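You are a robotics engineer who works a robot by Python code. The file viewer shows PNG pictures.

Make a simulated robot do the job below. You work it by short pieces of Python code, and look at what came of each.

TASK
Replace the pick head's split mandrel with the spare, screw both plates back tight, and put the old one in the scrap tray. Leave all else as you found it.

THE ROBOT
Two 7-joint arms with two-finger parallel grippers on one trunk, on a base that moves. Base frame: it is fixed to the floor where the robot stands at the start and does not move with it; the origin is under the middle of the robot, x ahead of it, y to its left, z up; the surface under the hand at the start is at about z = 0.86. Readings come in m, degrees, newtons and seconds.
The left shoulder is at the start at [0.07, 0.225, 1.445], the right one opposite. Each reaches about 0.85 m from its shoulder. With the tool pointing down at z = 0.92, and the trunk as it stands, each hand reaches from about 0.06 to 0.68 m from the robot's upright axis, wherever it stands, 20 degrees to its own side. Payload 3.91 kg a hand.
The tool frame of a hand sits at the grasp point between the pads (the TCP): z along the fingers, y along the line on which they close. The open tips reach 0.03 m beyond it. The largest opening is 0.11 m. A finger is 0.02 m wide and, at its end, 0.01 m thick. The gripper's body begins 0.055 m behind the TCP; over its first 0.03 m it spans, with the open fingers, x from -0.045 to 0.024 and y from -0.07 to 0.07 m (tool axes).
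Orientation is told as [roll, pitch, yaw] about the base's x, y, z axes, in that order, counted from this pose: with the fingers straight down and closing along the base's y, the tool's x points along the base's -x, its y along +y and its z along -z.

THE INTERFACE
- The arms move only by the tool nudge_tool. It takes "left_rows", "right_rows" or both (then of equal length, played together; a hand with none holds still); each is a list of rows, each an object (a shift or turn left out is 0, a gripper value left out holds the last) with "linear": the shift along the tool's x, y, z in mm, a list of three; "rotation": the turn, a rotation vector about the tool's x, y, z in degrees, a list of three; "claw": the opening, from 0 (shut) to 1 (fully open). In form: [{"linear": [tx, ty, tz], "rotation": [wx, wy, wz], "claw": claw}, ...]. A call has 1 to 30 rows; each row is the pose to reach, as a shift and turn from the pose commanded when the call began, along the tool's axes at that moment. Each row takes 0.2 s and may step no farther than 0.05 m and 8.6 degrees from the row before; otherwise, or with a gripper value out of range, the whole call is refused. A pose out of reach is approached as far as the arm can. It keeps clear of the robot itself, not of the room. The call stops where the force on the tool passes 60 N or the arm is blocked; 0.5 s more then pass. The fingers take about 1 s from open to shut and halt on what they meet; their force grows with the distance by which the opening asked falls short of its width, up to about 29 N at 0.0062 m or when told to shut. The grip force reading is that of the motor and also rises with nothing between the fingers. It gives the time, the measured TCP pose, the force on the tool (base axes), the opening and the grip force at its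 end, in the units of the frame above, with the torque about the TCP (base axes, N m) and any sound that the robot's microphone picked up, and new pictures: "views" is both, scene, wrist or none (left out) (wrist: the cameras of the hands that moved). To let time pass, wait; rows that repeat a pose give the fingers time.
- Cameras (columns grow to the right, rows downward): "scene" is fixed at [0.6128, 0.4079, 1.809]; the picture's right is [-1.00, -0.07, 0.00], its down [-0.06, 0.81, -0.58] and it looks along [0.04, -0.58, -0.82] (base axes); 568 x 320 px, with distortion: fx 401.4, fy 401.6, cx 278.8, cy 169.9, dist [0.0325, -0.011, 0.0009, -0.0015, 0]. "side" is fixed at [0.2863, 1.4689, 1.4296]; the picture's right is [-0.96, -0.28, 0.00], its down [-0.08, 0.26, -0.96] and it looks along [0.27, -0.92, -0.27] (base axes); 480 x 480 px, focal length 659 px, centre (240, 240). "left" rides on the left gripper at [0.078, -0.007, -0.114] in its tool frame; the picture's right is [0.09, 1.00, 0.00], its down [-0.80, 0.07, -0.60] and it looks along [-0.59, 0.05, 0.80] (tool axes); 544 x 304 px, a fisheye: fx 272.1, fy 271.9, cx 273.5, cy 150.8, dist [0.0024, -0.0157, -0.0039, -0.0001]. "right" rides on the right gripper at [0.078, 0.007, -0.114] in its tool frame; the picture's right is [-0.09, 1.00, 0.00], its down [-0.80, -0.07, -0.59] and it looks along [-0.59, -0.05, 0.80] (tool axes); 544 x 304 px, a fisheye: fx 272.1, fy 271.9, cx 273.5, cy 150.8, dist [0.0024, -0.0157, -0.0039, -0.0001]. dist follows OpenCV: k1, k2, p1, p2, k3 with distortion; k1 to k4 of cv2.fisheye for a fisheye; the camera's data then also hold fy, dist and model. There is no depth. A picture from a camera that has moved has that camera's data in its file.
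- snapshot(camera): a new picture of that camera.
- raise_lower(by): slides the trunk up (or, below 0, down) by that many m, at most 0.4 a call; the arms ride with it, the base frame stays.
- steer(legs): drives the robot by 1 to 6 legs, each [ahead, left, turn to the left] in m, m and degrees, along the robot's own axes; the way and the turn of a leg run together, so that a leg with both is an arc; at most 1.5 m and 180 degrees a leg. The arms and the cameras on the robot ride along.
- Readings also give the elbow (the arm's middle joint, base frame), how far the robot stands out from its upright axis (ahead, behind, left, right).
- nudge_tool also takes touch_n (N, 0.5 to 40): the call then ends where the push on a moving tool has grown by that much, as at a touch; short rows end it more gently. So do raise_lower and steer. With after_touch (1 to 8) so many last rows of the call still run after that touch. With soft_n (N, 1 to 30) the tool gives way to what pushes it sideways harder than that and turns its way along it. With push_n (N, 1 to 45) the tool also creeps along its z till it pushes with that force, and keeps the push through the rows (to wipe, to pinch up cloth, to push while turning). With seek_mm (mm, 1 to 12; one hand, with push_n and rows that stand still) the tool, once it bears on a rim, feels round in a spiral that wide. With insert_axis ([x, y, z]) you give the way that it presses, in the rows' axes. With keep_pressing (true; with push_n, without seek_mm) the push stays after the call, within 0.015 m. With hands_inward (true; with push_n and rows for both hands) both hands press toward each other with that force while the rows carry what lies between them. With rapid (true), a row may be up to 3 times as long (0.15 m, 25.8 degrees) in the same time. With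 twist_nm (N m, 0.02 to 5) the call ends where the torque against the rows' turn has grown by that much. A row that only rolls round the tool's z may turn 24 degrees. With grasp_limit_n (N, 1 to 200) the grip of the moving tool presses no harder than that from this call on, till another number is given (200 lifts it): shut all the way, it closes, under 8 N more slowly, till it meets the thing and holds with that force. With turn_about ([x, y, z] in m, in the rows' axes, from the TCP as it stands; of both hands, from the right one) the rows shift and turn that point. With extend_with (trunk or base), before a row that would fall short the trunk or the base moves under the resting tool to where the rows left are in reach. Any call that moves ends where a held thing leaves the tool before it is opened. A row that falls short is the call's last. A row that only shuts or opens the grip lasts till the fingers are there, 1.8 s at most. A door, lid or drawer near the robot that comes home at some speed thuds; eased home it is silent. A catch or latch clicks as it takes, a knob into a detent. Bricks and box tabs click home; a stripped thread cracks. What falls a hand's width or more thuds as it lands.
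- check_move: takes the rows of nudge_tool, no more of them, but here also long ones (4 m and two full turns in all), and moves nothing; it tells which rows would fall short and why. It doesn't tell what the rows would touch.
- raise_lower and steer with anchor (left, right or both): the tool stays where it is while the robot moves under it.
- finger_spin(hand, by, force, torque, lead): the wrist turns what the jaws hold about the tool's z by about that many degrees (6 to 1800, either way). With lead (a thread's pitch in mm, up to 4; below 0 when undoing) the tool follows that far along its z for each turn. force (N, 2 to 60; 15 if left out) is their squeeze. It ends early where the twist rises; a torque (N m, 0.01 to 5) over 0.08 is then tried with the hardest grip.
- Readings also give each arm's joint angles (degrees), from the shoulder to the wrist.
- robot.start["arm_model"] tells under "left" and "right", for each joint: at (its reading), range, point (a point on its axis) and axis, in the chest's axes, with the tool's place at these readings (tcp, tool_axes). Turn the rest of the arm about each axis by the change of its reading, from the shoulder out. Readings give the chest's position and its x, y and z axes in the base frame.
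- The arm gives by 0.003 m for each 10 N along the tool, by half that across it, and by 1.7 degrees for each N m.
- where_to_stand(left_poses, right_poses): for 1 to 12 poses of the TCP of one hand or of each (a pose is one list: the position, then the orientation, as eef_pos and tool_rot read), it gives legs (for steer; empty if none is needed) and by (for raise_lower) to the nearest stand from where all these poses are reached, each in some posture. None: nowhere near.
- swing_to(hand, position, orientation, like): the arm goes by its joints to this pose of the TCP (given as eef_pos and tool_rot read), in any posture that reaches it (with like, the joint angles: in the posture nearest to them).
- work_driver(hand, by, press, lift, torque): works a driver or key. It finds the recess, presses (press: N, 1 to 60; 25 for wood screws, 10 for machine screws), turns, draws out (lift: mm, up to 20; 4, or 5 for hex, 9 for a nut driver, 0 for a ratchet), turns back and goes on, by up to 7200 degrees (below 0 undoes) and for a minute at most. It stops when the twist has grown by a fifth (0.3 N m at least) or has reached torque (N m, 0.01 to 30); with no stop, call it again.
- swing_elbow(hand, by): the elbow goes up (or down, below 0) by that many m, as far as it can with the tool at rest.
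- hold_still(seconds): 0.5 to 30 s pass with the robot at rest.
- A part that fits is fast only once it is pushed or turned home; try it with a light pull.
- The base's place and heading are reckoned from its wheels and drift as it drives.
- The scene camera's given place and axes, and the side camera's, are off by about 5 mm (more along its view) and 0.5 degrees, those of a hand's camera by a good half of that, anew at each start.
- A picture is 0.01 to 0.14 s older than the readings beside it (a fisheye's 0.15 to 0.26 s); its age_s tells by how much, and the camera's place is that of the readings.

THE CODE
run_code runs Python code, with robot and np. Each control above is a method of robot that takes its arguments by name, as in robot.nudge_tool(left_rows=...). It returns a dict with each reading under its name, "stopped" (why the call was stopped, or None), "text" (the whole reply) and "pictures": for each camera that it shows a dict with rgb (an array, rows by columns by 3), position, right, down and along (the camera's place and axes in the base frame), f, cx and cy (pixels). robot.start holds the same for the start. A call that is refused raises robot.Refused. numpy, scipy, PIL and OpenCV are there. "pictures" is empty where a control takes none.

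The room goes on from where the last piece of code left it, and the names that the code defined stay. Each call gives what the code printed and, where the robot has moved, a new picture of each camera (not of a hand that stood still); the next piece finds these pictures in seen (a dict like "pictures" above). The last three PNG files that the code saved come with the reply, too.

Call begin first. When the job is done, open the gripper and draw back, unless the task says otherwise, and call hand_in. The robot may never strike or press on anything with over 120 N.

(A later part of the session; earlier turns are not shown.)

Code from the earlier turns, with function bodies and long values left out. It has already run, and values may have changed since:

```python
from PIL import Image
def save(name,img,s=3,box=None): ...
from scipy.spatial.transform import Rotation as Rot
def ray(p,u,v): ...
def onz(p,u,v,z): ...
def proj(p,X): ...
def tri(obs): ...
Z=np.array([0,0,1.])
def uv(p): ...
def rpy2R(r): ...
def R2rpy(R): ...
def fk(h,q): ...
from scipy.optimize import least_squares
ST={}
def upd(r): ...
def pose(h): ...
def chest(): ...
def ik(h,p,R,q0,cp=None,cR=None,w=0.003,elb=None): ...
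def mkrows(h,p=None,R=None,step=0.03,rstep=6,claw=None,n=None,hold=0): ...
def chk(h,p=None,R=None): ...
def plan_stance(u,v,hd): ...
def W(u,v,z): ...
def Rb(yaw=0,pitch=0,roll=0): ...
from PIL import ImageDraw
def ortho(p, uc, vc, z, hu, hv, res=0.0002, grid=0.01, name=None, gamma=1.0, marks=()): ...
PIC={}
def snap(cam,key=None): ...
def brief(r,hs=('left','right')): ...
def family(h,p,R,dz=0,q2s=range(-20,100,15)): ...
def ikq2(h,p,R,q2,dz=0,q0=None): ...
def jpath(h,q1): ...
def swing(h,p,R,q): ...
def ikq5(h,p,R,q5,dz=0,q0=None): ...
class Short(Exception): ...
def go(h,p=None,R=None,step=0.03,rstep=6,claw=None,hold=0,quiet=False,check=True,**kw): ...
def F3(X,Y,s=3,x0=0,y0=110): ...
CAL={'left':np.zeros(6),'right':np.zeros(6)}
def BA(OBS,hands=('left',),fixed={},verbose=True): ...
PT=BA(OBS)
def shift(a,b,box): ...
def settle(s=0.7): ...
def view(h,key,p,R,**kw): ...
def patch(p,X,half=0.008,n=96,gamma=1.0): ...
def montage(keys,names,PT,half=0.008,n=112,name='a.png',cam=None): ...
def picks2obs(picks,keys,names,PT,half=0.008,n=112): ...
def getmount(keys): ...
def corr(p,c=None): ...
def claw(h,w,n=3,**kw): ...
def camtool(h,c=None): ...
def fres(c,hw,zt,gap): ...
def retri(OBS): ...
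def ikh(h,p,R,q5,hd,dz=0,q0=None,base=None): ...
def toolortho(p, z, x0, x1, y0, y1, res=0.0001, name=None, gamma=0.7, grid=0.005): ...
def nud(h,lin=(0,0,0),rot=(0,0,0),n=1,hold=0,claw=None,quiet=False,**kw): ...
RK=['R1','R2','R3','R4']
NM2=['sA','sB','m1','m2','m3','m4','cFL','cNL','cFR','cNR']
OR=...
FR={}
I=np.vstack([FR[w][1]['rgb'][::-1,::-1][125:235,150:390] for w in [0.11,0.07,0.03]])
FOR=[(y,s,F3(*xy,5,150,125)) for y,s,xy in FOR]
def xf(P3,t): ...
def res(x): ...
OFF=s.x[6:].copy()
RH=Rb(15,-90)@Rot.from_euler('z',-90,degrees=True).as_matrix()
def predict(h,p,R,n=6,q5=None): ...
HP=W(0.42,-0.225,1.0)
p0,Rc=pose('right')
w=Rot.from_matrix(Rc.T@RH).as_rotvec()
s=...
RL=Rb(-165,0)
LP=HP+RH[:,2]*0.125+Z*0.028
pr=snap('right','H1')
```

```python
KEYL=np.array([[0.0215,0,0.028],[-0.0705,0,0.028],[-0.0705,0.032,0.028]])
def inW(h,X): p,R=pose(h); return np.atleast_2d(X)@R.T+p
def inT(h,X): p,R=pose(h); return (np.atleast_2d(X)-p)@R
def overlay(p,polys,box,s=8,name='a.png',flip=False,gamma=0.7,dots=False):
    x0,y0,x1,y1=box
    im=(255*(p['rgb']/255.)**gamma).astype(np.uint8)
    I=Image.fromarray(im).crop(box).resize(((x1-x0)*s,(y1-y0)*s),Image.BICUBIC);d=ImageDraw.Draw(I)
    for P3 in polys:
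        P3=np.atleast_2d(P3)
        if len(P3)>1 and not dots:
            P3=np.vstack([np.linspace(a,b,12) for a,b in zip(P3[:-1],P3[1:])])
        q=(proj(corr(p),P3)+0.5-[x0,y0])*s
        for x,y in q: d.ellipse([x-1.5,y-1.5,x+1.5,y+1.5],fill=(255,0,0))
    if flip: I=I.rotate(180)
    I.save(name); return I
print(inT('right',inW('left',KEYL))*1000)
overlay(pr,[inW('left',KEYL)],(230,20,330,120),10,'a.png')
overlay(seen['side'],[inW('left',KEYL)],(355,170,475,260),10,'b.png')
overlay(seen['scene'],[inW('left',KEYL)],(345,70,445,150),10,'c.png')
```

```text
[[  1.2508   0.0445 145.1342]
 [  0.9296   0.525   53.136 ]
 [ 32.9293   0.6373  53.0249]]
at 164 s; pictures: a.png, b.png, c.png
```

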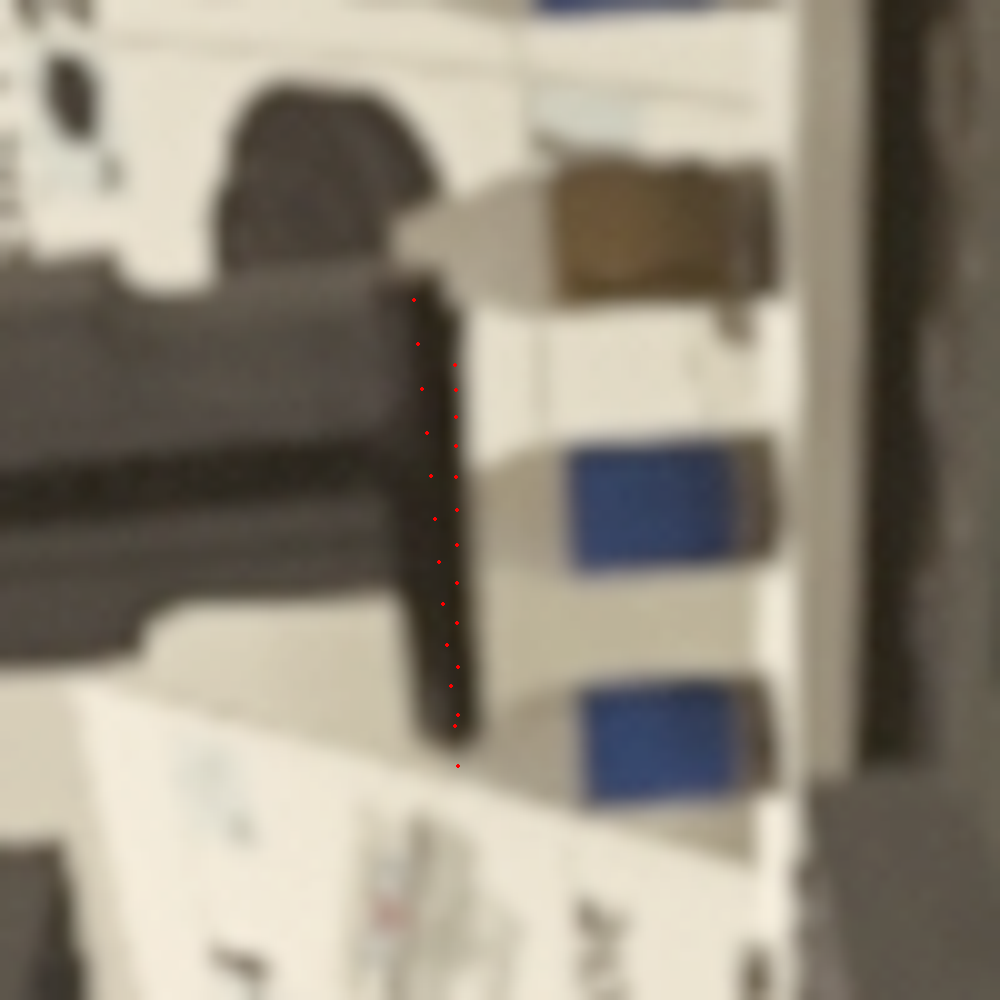

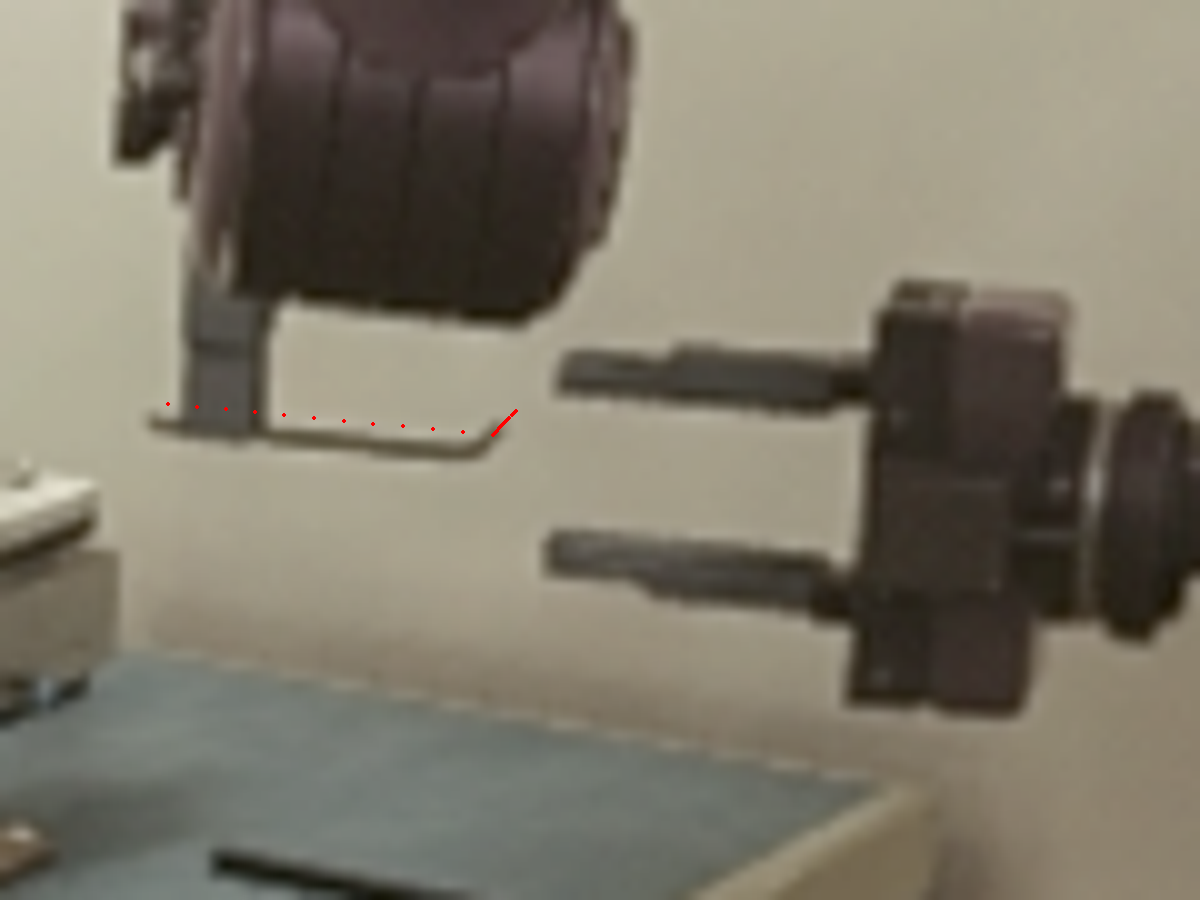

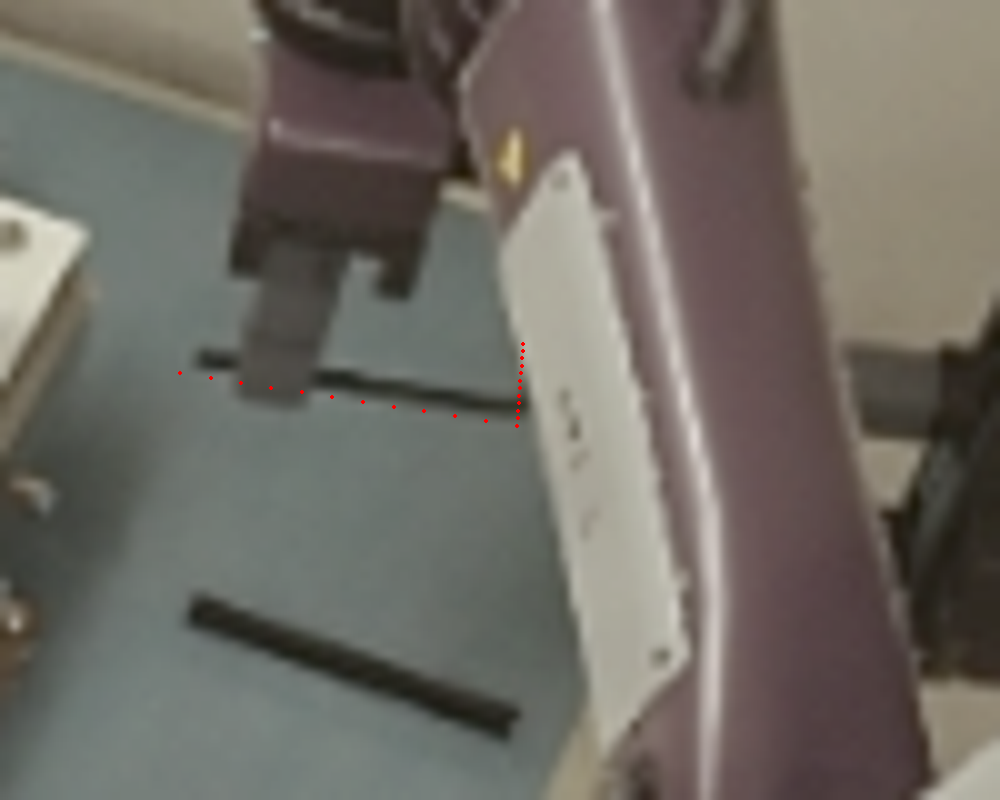

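```python
K=inT('right',inW('left',KEYL))*1000
r=nud('right',(K[1,0],K[1,1],K[1,2]+19),n=8)
r=settle();K=inT('right',inW('left',KEYL))*1000;print(K)
pr=snap('right','H2')
overlay(pr,[inW('left',KEYL)],(220,50,340,190),8,'a.png')
```

```text
t=166.8 stopped=None
 right uv [ 0.4871 -0.2075  1.0019] rotb [-89.8   0.  105.2] F [-0.6  0.3  0. ] T [-0.03  0.02 -0.01] w 0.0403 gf 0.0 q [-45.3, 6.7, -7.8, 101.0, -15.4, 33.3, -99.6] elb [ 0.021 -0.289  1.224]
[[  1.4694   0.9427  73.7155]
 [  0.9877   1.2638 -18.2827]
 [ 32.9872   1.2644 -18.4502]]
at 168 s; pictures: scene, right, side, a.png
```

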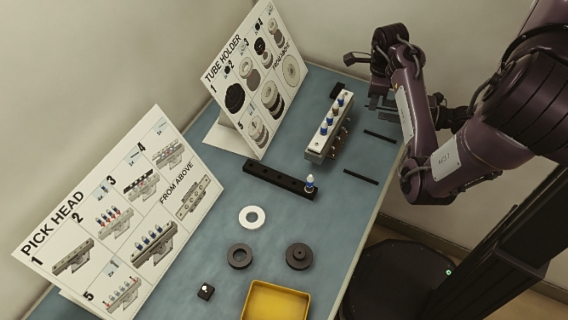

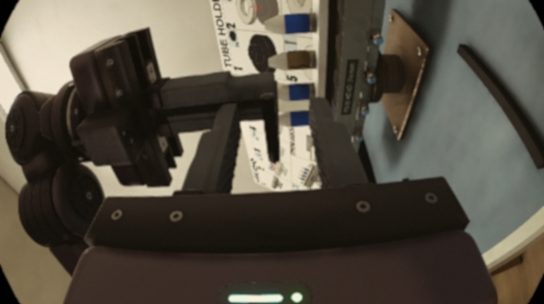

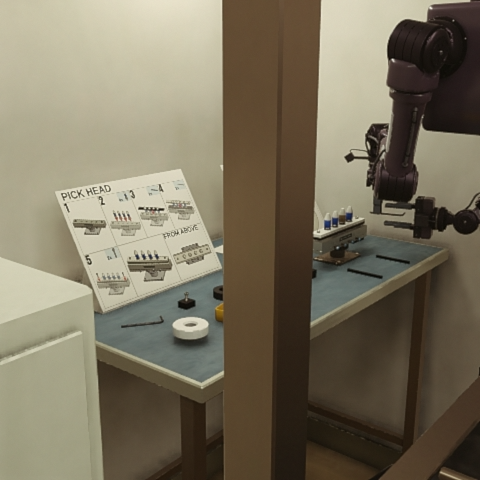

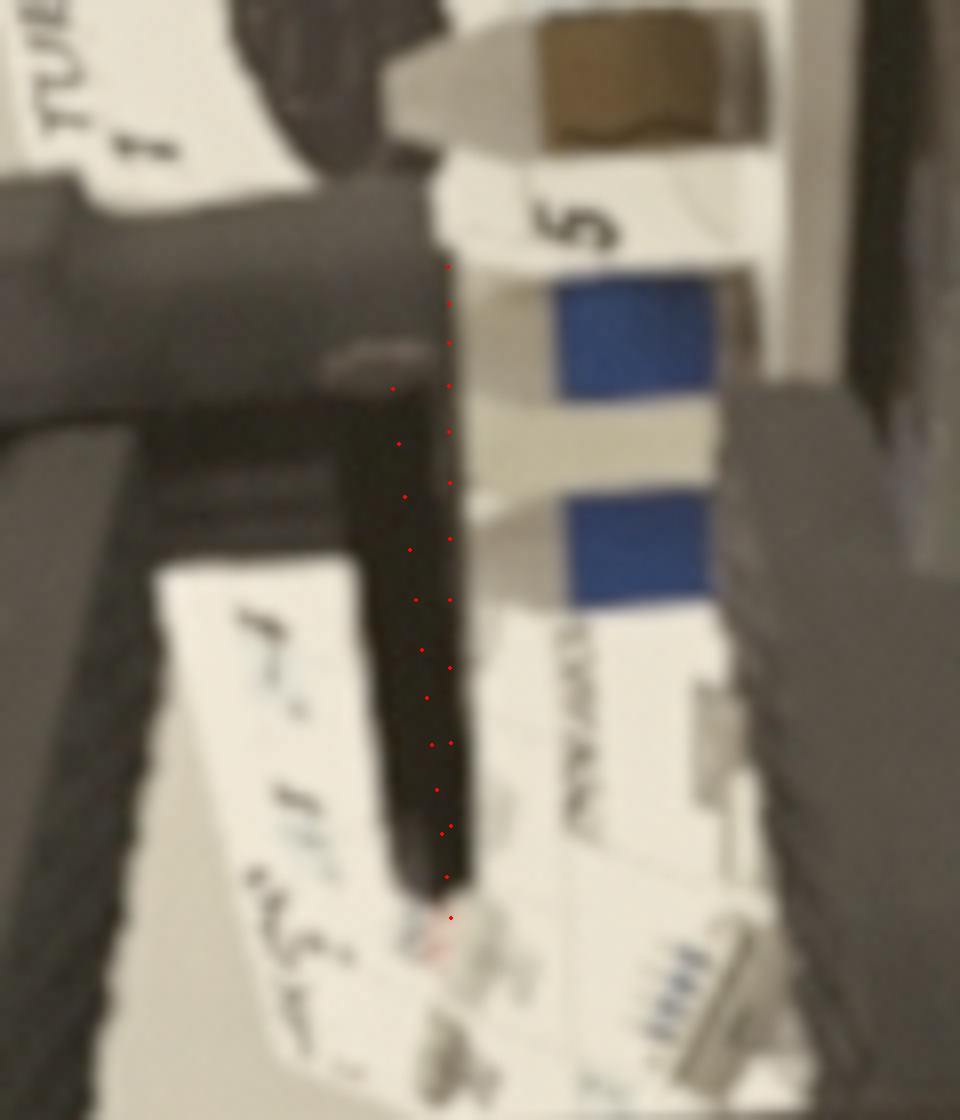

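```python
r=nud('right',(1.1,0.4,0),(0,0.3,0),n=2,quiet=True)
r=settle();print(inT('right',inW('left',KEYL))*1000)
claw('right',0.012); r=claw('right',0.0,n=3); r=settle(); brief(r)
print(inT('right',inW('left',KEYL))*1000)
```

```text
[[  1.4397  -0.3481  71.0806]
 [  0.958   -0.027  -20.9176]
 [ 32.9576  -0.0264 -21.0852]]
t=171.9 stopped=None
 left uv [ 0.5381 -0.1952  1.0291] rotb [  -0.1    0.  -165.1] F [0.2 1.1 1. ] T [ 0.04 -0.01 -0.01] w 0.0044 gf 28.7 q [11.0, -6.9, -52.0, 90.9, 19.1, -103.8, -123.6] elb [0.345 0.103 1.157]
 right uv [ 0.4895 -0.2084  1.0018] rotb [-89.7  -0.1 104.6] F [-0.5 -1.  -0.6] T [-0.02  0.06 -0.02] w 0.0047 gf 29.1 q [-45.2, 6.3, -7.7, 101.1, -15.1, 33.0, -99.5] elb [ 0.02  -0.29   1.222]
[[ -0.6747   0.3252  71.8031]
 [ -0.193    0.806  -20.1944]
 [ 31.8066   0.8052 -20.0269]]
at 172 s; pictures: scene, right, side
```

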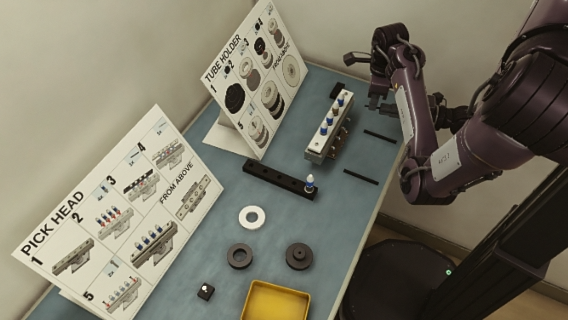

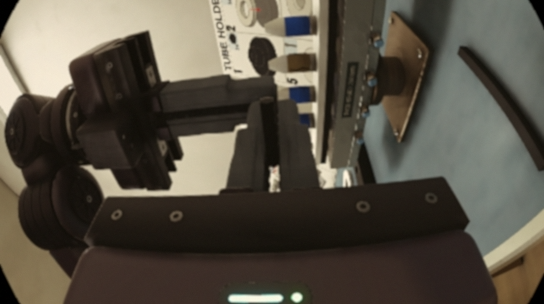

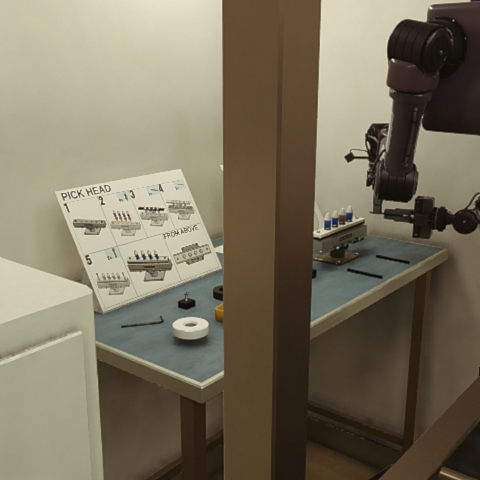

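```python
HAND_L=pose('left');HAND_R=pose('right')
claw('left',0.03); r=nud('left',(0,0,-25),n=3); claw('left',0.07); r=settle(); brief(r,['right'])
pl=snap('left','H3');pr=snap('right','H3r')
KEYR=np.array([[0,0,0.0715],[0,0,-0.0205],[0.032,0,-0.0205]])
fing=np.array([[0.01,-0.012,0.0],[0.01,-0.012,0.03],[-0.01,-0.012,0.03],[-0.01,-0.012,0.0]])
overlay(pl,[inW('right',KEYR),inW('right',fing)],(220,50,330,180),9,'a.png')
overlay(pr,[inW('right',KEYR)],(235,60,315,180),9,'b.png')
```

```text
t=174.8 stopped=None
 left uv [ 0.5394 -0.1937  1.0532] rotb [  -0.1    0.  -165.1] F [-0.1  0.7 -0.6] T [-0.01 -0.    0.01] w 0.0304 gf 0.1 q [13.3, -6.3, -53.5, 93.5, 23.1, -107.9, -125.9] elb [0.358 0.102 1.157]
t=176.9 stopped=None
 right uv [ 0.49   -0.2084  1.0008] rotb [-89.8  -0.1 104.7] F [-0.3  0.3 -0.6] T [-0.04 -0.04 -0.01] w 0.0047 gf 29.1 q [-45.2, 6.3, -7.7, 101.2, -15.1, 33.0, -99.5] elb [ 0.02  -0.29   1.222]
at 177 s; pictures: scene, left, side, a.png, b.png
```

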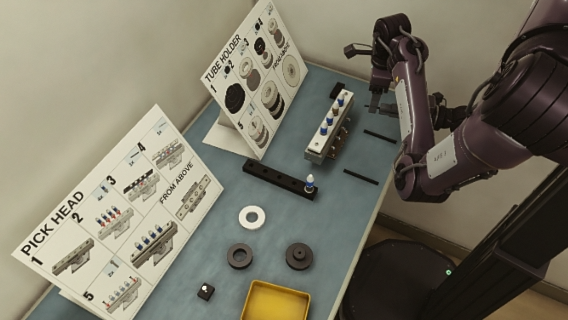

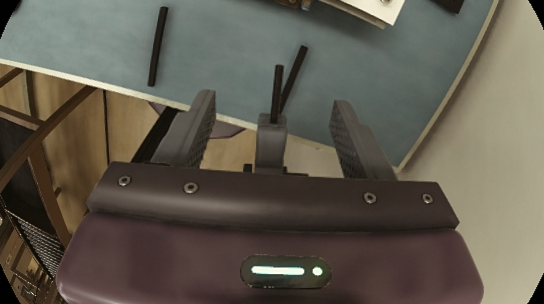

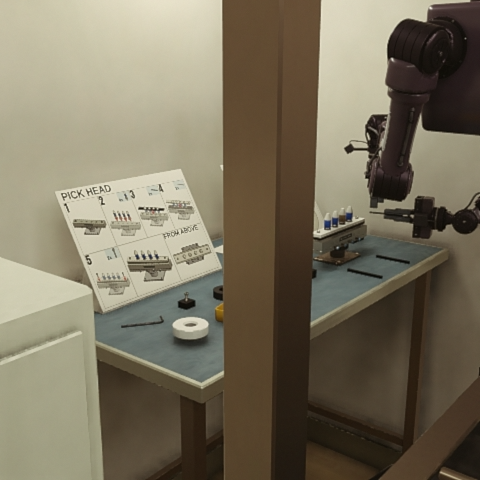

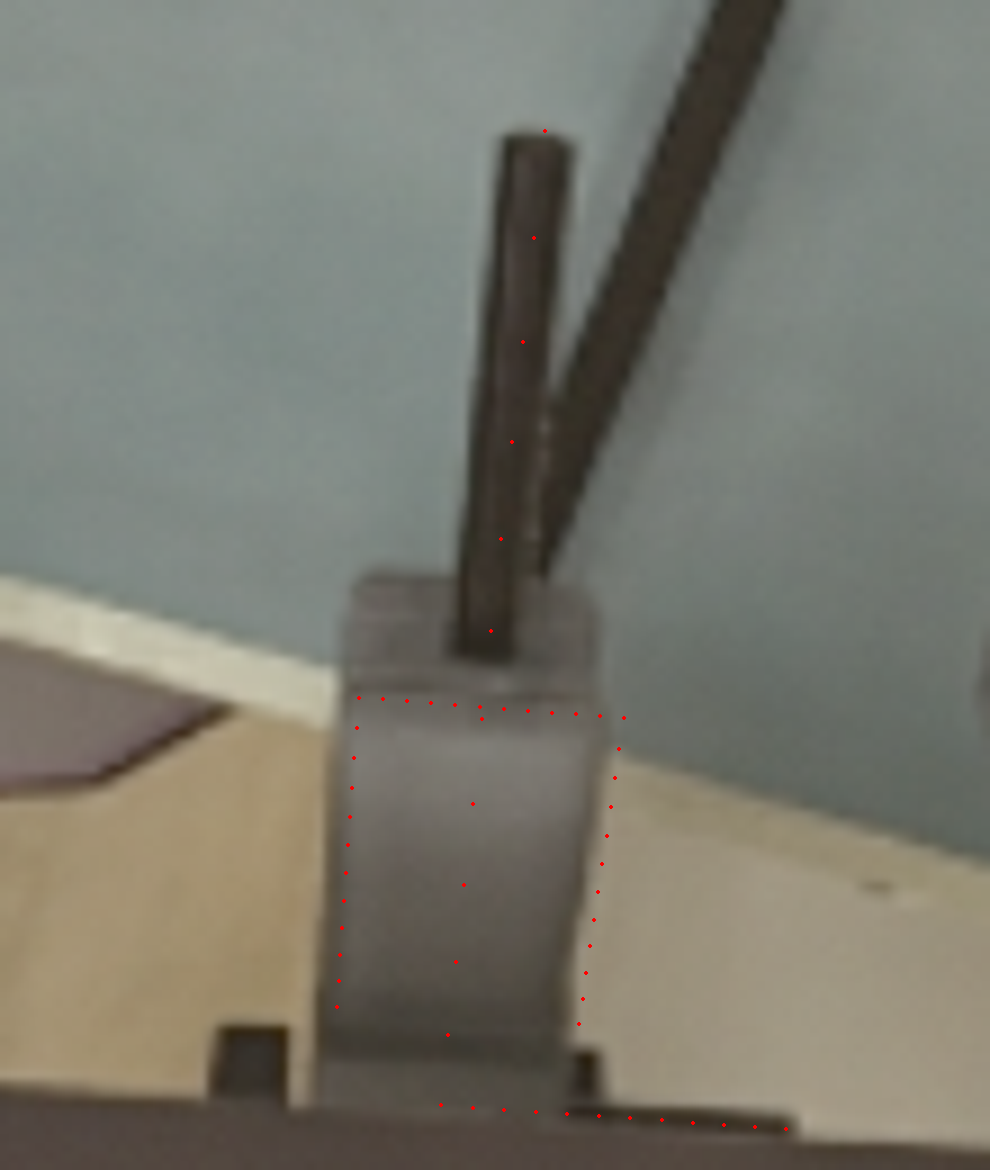

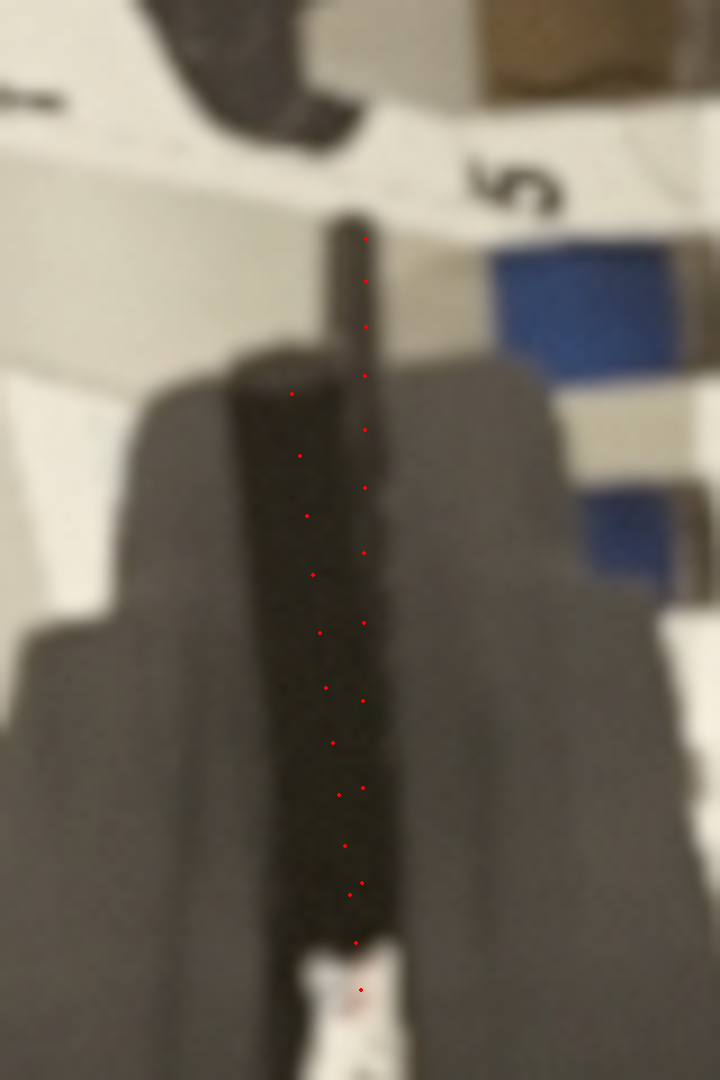

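```python
TIP=np.array([0.0007,-0.0006,0.0705])
r=go('left',W(0.56,-0.10,1.05),Rb(-160,0))
r=go('left',W(0.52,0.10,1.03),Rb(-110,0))
sB=xf(PT['sB'],OFF);sA=xf(PT['sA'],OFF);print(uv(sA),uv(sB))
RD=Rb(100,0)
tp=W(0.52,-0.24,1.05)
predict('right',tp,RD)
p0,Rc=pose('right');w=Rot.from_matrix(Rc.T@RD).as_rotvec()
for s in [0.5,1.0]:
    r=go('right',p0+(tp-p0)*s,Rc@Rot.from_rotvec(w*s).as_matrix())
r=go('right',sB+Z*0.016-RD@TIP,RD)
r=go('right',sB+Z*0.007-RD@TIP,RD);settle()
p=snap('right','D1')
zt=inT('right',sB)[0];print(zt*1000)
toolortho(p,zt[2],-0.03,0.03,-0.025,0.025,name='a.png',gamma=1)
```

```text
t=178.5 stopped=None
 left uv [ 0.5611 -0.0979  1.0499] rotb [   0.1   -0.2 -159.8] F [0.8 0.  0.4] T [-0.01 -0.   -0.01] w 0.0695 gf 0.1 q [6.0, 3.8, -43.5, 106.1, 22.3, -109.0, -129.8] elb [0.33  0.161 1.148]
t=180.9 stopped=None
 left uv [0.5206 0.0966 1.0342] rotb [   0.2   -0.1 -110. ] F [ 0.  -0.9  0. ] T [ 0.02 -0.01  0.02] w 0.0695 gf 0.1 q [-18.1, 21.0, -24.3, 126.3, 45.5, -104.9, -116.5] elb [0.231 0.268 1.171]
[ 0.6305 -0.0341  0.9657] [ 0.6323 -0.25    0.9656]
   [-49.   5.  -7. 113. -13.  10. -97.] 0.0 elb [ 0.005 -0.279  1.235] wr [ 0.318 -0.256  1.059]
   [-50.   5.  -7. 122. -11. -14. -95.] 0.0 elb [ 0.004 -0.275  1.236] wr [ 0.341 -0.256  1.113]
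   [-45.   3.  -8. 128.  -9. -39. -95.] 0.0 elb [ 0.02  -0.27   1.221] wr [ 0.375 -0.253  1.16 ]
   [-36.   4. -11. 130.  -4. -65. -94.] 0.0 elb [ 0.059 -0.278  1.192] wr [ 0.418 -0.25   1.198]
   [-24.   4. -13. 127.  -3. -88. -91.] 0.0 elb [ 0.114 -0.285  1.164] wr [ 0.467 -0.245  1.225]
   [ -12.    2.  -14.  120.   -3. -108.  -90.] 0.0 elb [ 0.174 -0.282  1.149] wr [ 0.52 -0.24  1.24]
t=183.6 stopped=None
 right uv [ 0.5065 -0.2251  1.0251] rotb [-45.   -1.  102.5] F [-0.2 -0.2  0. ] T [0.02 0.02 0.02] w 0.0047 gf 29.0 q [-46.3, 2.4, -7.6, 128.9, -9.4, -38.4, -95.8] elb [ 0.019 -0.267  1.225]
t=185.6 stopped=None
 right uv [ 0.5179 -0.2407  1.0503] rotb [  0.    0.1 100.2] F [0.3 0.3 0.4] T [0.04 0.01 0.  ] w 0.0047 gf 29.1 q [-12.6, 4.9, -17.2, 121.6, 2.3, -108.0, -92.4] elb [ 0.173 -0.296  1.146]
t=187.1 stopped=None
 right uv [ 0.6298 -0.2492  1.0537] rotb [ 0.   0.  99.6] F [-0.8 -0.4  0. ] T [-0.01 -0.01  0.01] w 0.0047 gf 29.0 q [7.5, -1.4, -13.3, 100.7, 0.9, -108.2, -94.9] elb [ 0.283 -0.283  1.15 ]
t=188.2 stopped=None
 right uv [ 0.6319 -0.2495  1.0434] rotb [  0.1   0.2 100.1] F [ 0.   0.  -0.1] T [-0.02  0.01  0.  ] w 0.0047 gf 29.3 q [7.2, -1.4, -13.1, 99.4, 0.5, -106.7, -95.3] elb [ 0.28  -0.279  1.147]
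[ 0.4401 -0.1976 77.8894]
at 189 s; pictures: scene, right, left, side, a.png
```

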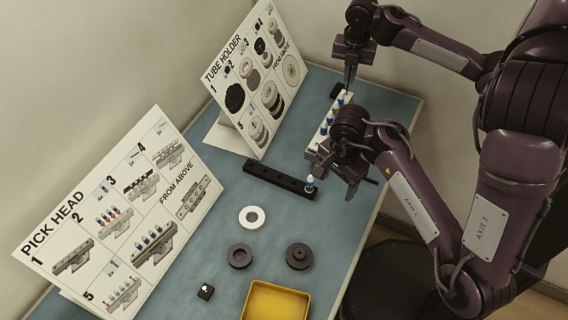

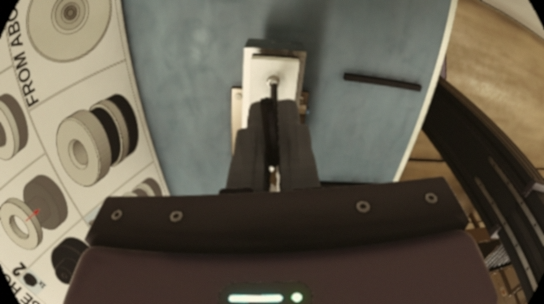

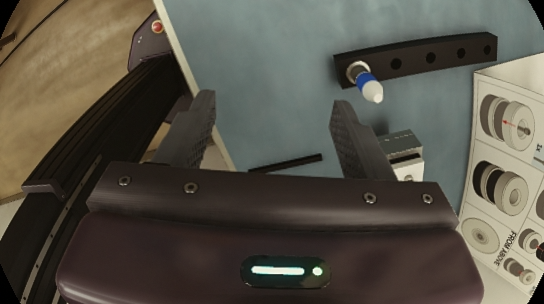

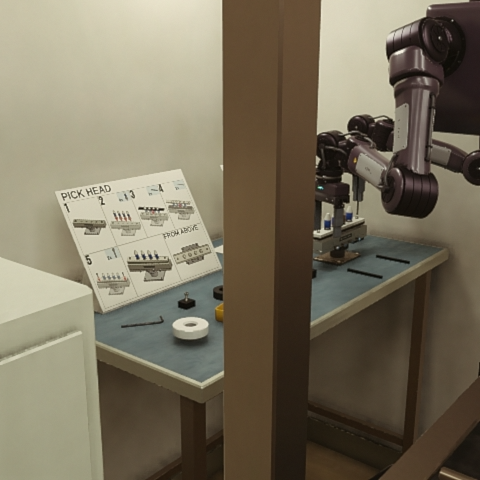

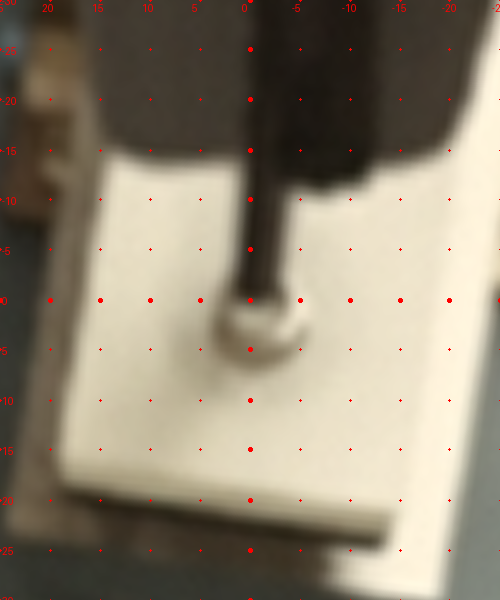

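```python
r=upd(robot.work_driver(hand='right',by=-360,press=10,lift=5)); brief(r,['right'])
print(r['text'])
```

```text
t=196.6 stopped=the wrist has no room to roll
 right uv [ 0.6324 -0.2501  1.0371] rotb [  0.2   0.2 100.1] F [-1.5 -0.4  3.1] T [ 0.03  0.11 -0.01] w 0.0047 gf 28.8 q [7.2, -1.5, -13.0, 98.2, 0.2, -105.7, -95.1] elb [ 0.28  -0.279  1.147]
  >> turned: 0.0
  >> stopped: the wrist has no room to roll
time_s: 196.6
left_eef_pos: [0.5173, -0.116, 1.0329]
left_tool_rot: [0.1, -0.1, -133.4]
left_force: [-0.7, 0.4, -0.4]
left_wrist_torque: [-0.01, -0.01, 0.02]
left_grip_width: 0.0695
left_gripper_force: 0.2
left_joint angles: [-18.2, 21.2, -24.4, 126.5, 45.4, -104.9, -116.3]
left_elbow: [0.3161, 0.1598, 1.1681]
right_eef_pos: [0.4819, -0.4798, 1.0371]
right_tool_rot: [0.2, 0.2, 76.8]
right_force: [-1.6, 0.2, 3.1]
right_wrist_torque: [0.07, 0.09, -0.01]
right_grip_width: 0.0047
right_gripper_force: 28.8
right_joint angles: [7.2, -1.5, -13.0, 98.2, 0.2, -105.7, -95.1]
right_elbow: [0.1472, -0.3672, 1.1467]
trunk travel left (down, up): [-0.94, 0.0]
robot x, y, heading: [0.1468, -0.1192, -31.2]
stands out: [0.533, 0.265, 0.398, 0.281]
chest position: [0.1513, -0.1212, 1.4447]
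chest axes: [[0.8554, -0.518, -0.0019], [0.518, 0.8554, -0.0006], [0.0019, -0.0005, 1.0]]
turned: 0.0
stopped: the wrist has no room to roll
at 197 s; pictures: scene, right, side
```

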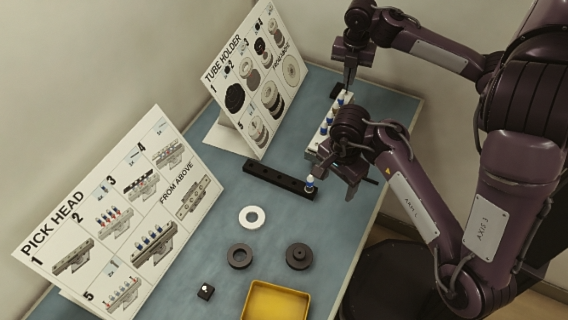

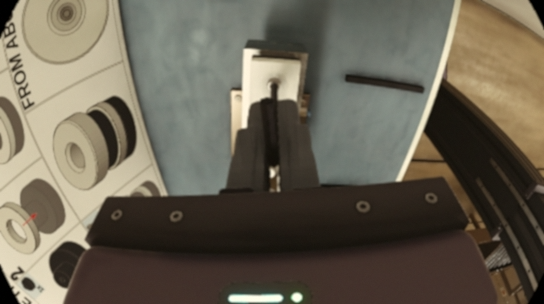

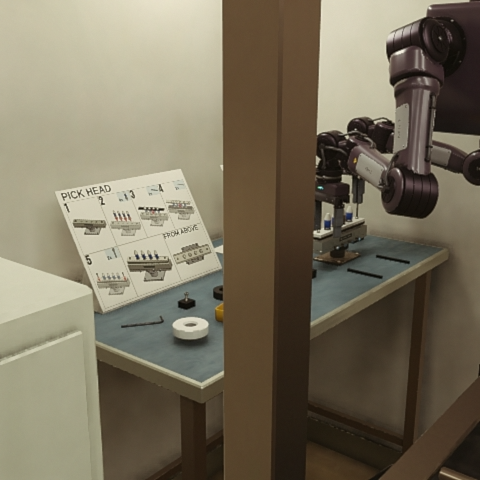

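```python
r=nud('right',(0,0,-15),n=3)
for b in [(0.04,0.04),(0.02,0.04),(0.0,0.05),(0.02,0.08)]:
  for hd in [-8]:
    for nm,p in [('A',sA),('B',sB)]:
        for z in [0.068,0.09]:
            q,e,el=ikh('right',p+Z*z,Rb(0),0,hd,0,base=W(*b,0));print(b,hd,nm,z,np.round(q),round(e,3))
```

```text
t=198.2 stopped=None
 right uv [ 0.6321 -0.2491  1.0506] rotb [  0.1   0.2 100.1] F [-0.4 -1.1 -0.4] T [-0.03  0.02  0.03] w 0.0047 gf 28.8 q [7.6, -1.6, -12.9, 100.0, 0.0, -107.7, -95.0] elb [ 0.281 -0.278  1.154]
(0.04, 0.04) -8 A 0.068 [ 39. -16. -18.  50.   0. -91.  16.] 0.0
(0.04, 0.04) -8 A 0.09 [ 39. -16. -18.  54.   0. -95.  16.] 0.0
(0.04, 0.04) -8 B 0.068 [ 37.  -1.  -1.  57.   0. -94.  -6.] 0.0
(0.04, 0.04) -8 B 0.09 [ 37.  -1.  -1.  60.   0. -97.  -6.] 0.0
(0.02, 0.04) -8 A 0.068 [ 45. -17. -16.  41.   0. -88.  15.] 0.0
(0.02, 0.04) -8 A 0.09 [ 44. -17. -16.  45.   0. -92.  15.] 0.0
(0.02, 0.04) -8 B 0.068 [ 42.  -1.  -1.  49.   0. -91.  -6.] 0.0
(0.02, 0.04) -8 B 0.09 [ 42.  -1.  -1.  52.   0. -94.  -6.] 0.0
(0.0, 0.05) -8 A 0.068 [ 52. -18. -13.  29.   0. -83.  14.] 0.0
(0.0, 0.05) -8 A 0.09 [ 50. -17. -14.  35.   0. -88.  14.] 0.0
(0.0, 0.05) -8 B 0.068 [ 49.  -1.  -1.  38.   0. -87.  -7.] 0.0
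(0.0, 0.05) -8 B 0.09 [ 48.  -1.  -1.  42.   0. -91.  -7.] 0.0
(0.02, 0.08) -8 A 0.068 [ 42. -14. -14.  46.   0. -90.  11.] 0.0
(0.02, 0.08) -8 A 0.09 [ 42. -13. -14.  49.   0. -93.  11.] 0.0
(0.02, 0.08) -8 B 0.068 [ 44.   1.   1.  46.   0. -90. -10.] 0.0
(0.02, 0.08) -8 B 0.09 [ 44.   1.   1.  50.   0. -94. -10.] 0.0
at 198 s; pictures: scene, right, side
```

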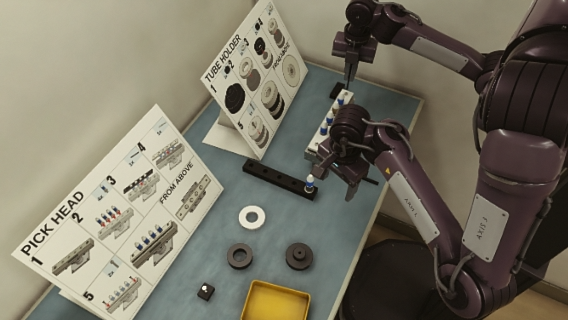

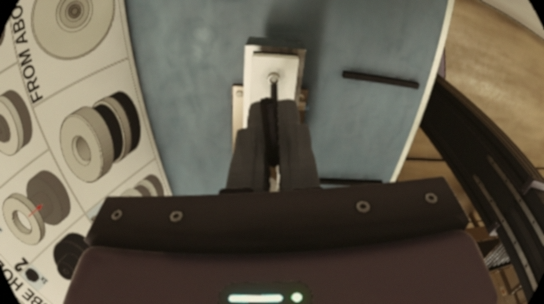

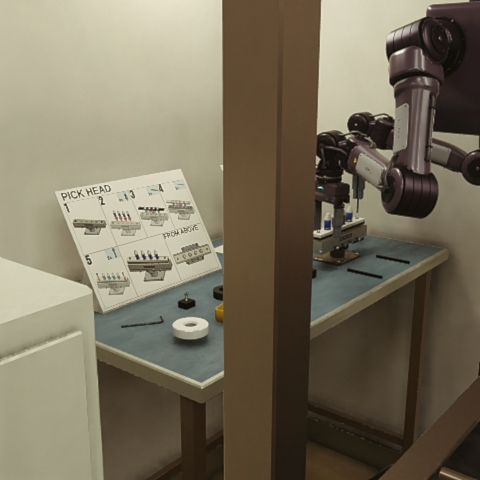

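```python
r=go('right',W(0.58,-0.25,1.052),RD)
print([l for l in r['text'].split('\n') if 'allow' in l])
def drive_to(u,v,hd):
    x,y,h=ST['robot x, y, heading']; dh=hd-23.3-h
    if abs(dh)>1.0:
        r=upd(robot.steer(legs=[[0,0,float(dh)]])); print(r['stopped'])
    x,y,h=ST['robot x, y, heading']
    d=Rot.from_euler('z',-h,degrees=True).apply(W(u,v,0)-[x,y,0])
    if np.linalg.norm(d)>0.004:
        r=upd(robot.steer(legs=[[float(d[0]),float(d[1]),0]])); print(r['stopped'])
    x,y,h=ST['robot x, y, heading'];print('base',uv(np.array([x,y,0])),h+23.3); brief(r)
drive_to(0.015,0.07,-8)
r=go('right',W(0.55,-0.24,1.052),Rb(60,0))
r=go('right',sB+Z*0.018-Rb(60,0)@TIP,Rb(60,0));settle()
print([l for l in r['text'].split('\n') if 'allow' in l])
p=snap('right','D2')
zt=inT('right',sB)[0];print(zt*1000)
toolortho(p,zt[2],-0.03,0.03,-0.025,0.025,name='a.png',gamma=1)
```

```text
t=199.1 stopped=None
 right uv [ 0.5788 -0.251   1.0492] rotb [  0.    0.2 100.1] F [-0.1 -0.4 -0.5] T [-0.01 -0.   -0.05] w 0.0047 gf 28.9 q [-2.0, 0.4, -13.2, 110.7, -0.5, -108.6, -94.3] elb [ 0.231 -0.284  1.145]
["right joints allow a turn about the tool's z of: [60.0, -80.0]"]
None
base [0.0135 0.0686 0.    ] -7.800000000000001
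t=201.2 stopped=None
 left uv [0.3521 0.2215 1.0331] rotb [   0.2   -0.1 -110. ] F [0.2 0.3 0.4] T [-0.    0.03  0.  ] w 0.0695 gf 0.0 q [-18.4, 21.4, -24.5, 126.7, 45.5, -104.9, -116.2] elb [0.059 0.395 1.172]
 right uv [ 0.4107 -0.1266  1.051 ] rotb [  0.    0.  100.2] F [ 1.   0.3 -1.1] T [-0.   -0.04 -0.01] w 0.0047 gf 28.8 q [-2.2, 0.3, -13.1, 110.9, -0.5, -108.7, -94.5] elb [ 0.065 -0.162  1.144]
t=203.1 stopped=None
 right uv [ 0.5507 -0.2432  1.0517] rotb [ 0.1  0.1 60.2] F [-0.5  0.4 -0.3] T [-0.01 -0.    0.  ] w 0.0047 gf 30.0 q [24.8, 1.7, -1.9, 78.2, 10.2, -103.2, -77.0] elb [ 0.195 -0.191  1.181]
t=204.1 stopped=None
 right uv [ 0.6322 -0.2463  1.0528] rotb [ 0.2 -0.4 59.7] F [0.4 1.1 0.1] T [ 0.01  0.01 -0.01] w 0.0047 gf 28.9 q [43.0, -0.2, -0.6, 51.3, 8.2, -94.0, -75.2] elb [ 0.272 -0.195  1.242]
["right joints allow a turn about the tool's z of: [310.0, -170.0]"]
[ 3.4086 -2.4557 87.2669]
at 205 s; pictures: scene, right, left, side, a.png
```

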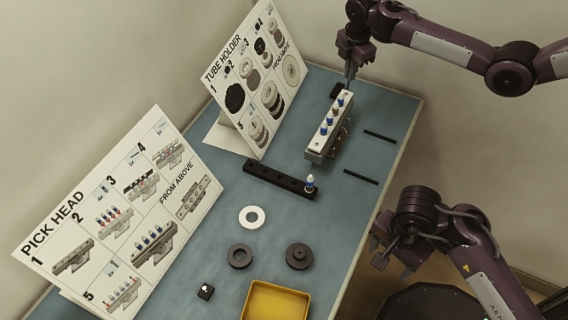

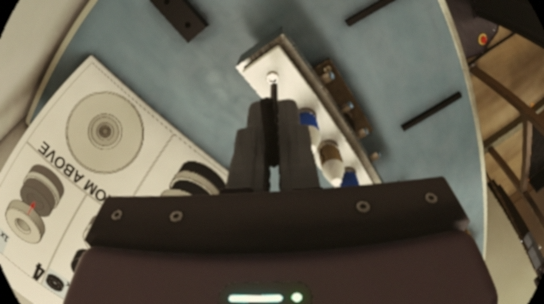

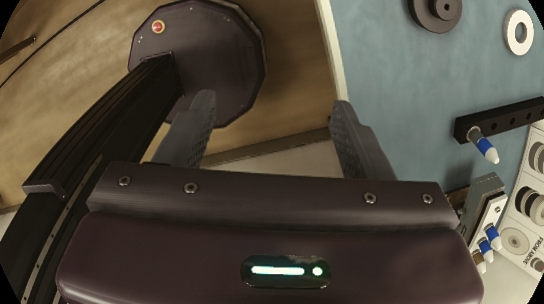

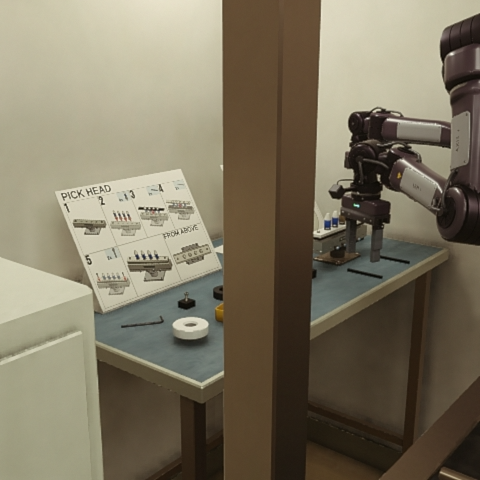

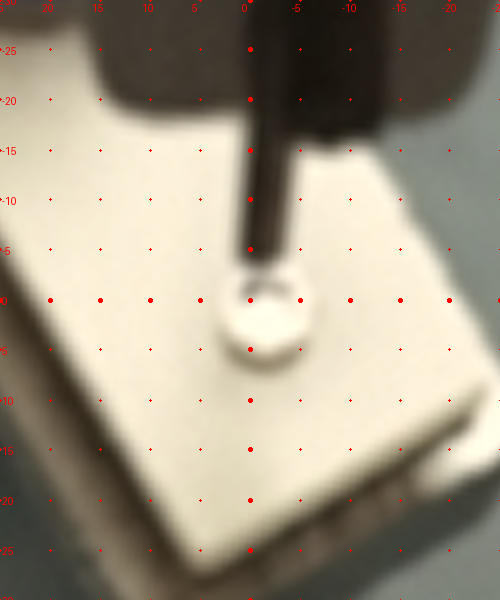

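```python
r=nud('right',(-0.5,-0.9,10),n=3);settle()
p=snap('right','D3')
zt=inT('right',sB)[0];print(zt*1000)
toolortho(p,zt[2],-0.02,0.03,-0.025,0.025,name='a.png',gamma=1.5)
```

```text
t=205.8 stopped=None
 right uv [ 0.6341 -0.2482  1.0434] rotb [ 0.2 -0.3 59.8] F [ 0.  -0.5 -0.4] T [0.01 0.01 0.  ] w 0.0047 gf 29.0 q [43.5, -0.3, -0.2, 48.9, 7.9, -92.1, -75.1] elb [ 0.274 -0.19   1.24 ]
[ 2.9596  0.6232 77.9744]
at 206 s; pictures: scene, right, side, a.png
```

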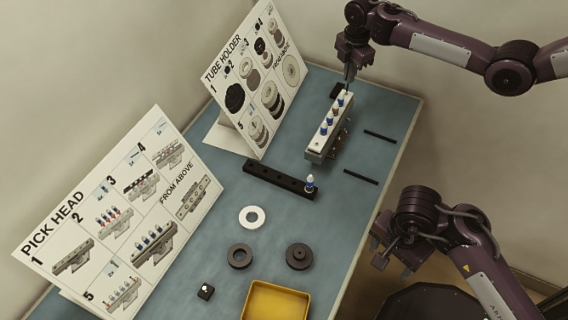

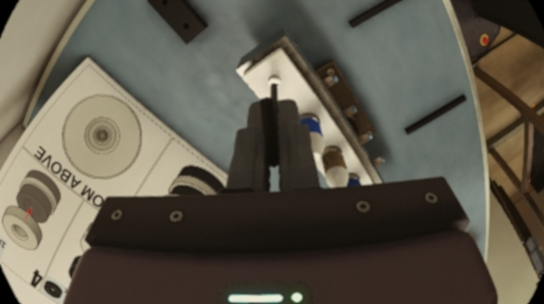

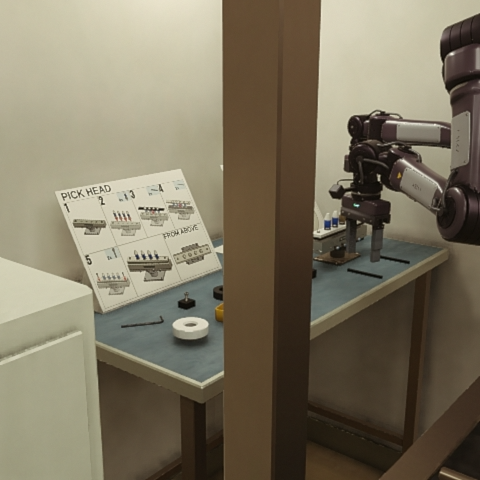

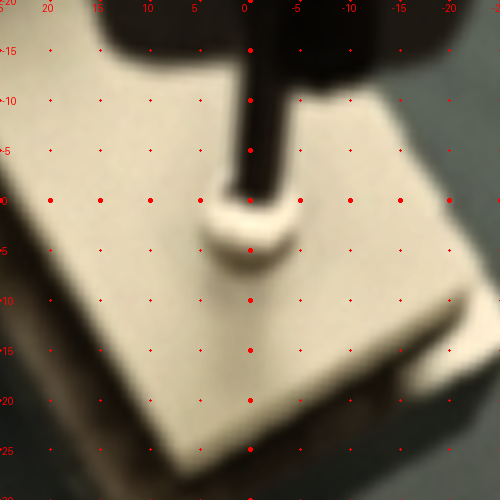

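```python
sB_now=inW('right',[0.0,0.0003,zt[2]])[0];print(uv(sB_now))
r=upd(robot.work_driver(hand='right',by=-360,press=10,lift=5)); brief(r,['right'])
```

```text
[ 0.634  -0.2476  0.9656]
t=275.9 stopped=None
 right uv [ 0.6316 -0.2468  1.0398] rotb [  0.   -0.7 -96.3] F [ 0.5 -0.7 -0.7] T [-0.05 -0.02  0.  ] w 0.0047 gf 29.2 q [52.6, -6.1, 1.4, 33.6, 54.9, -83.1, 37.8] elb [ 0.308 -0.169  1.278]
  >> turned: -359.0
at 276 s; pictures: scene, right, side
```

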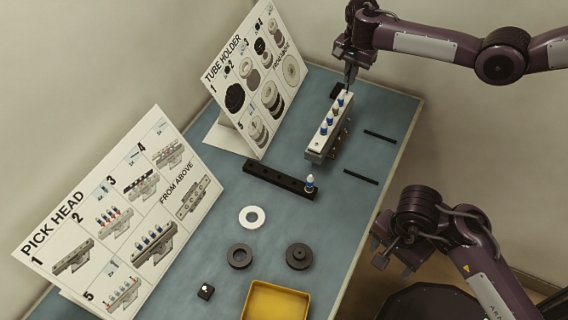

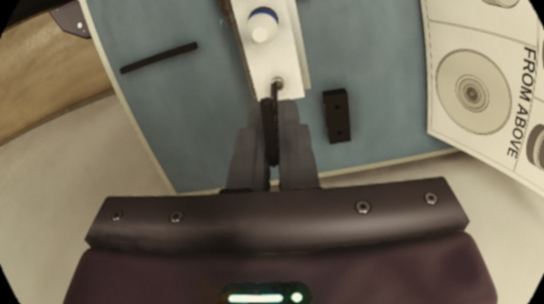

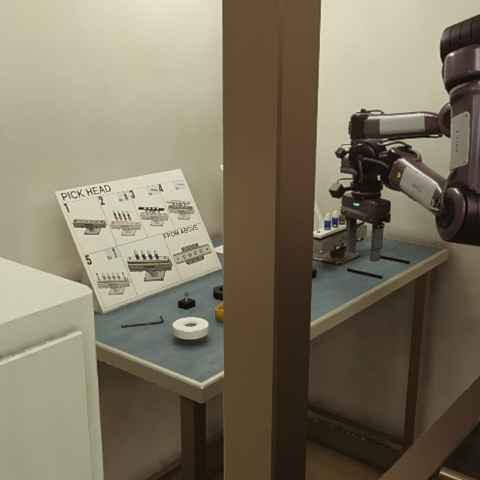

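```python
p=snap('right','D4')
I=np.hstack([PIC[k]['rgb'][60:190,235:315] for k in ['H3r','D3','D4']])
save('a.png',(255*(I/255.)**0.7).astype(np.uint8),7)
print(inT('right',sB_now)*1000)
```

```text
[[ 0.3454  2.4679 74.174 ]]
at 276 s; pictures: a.png
```

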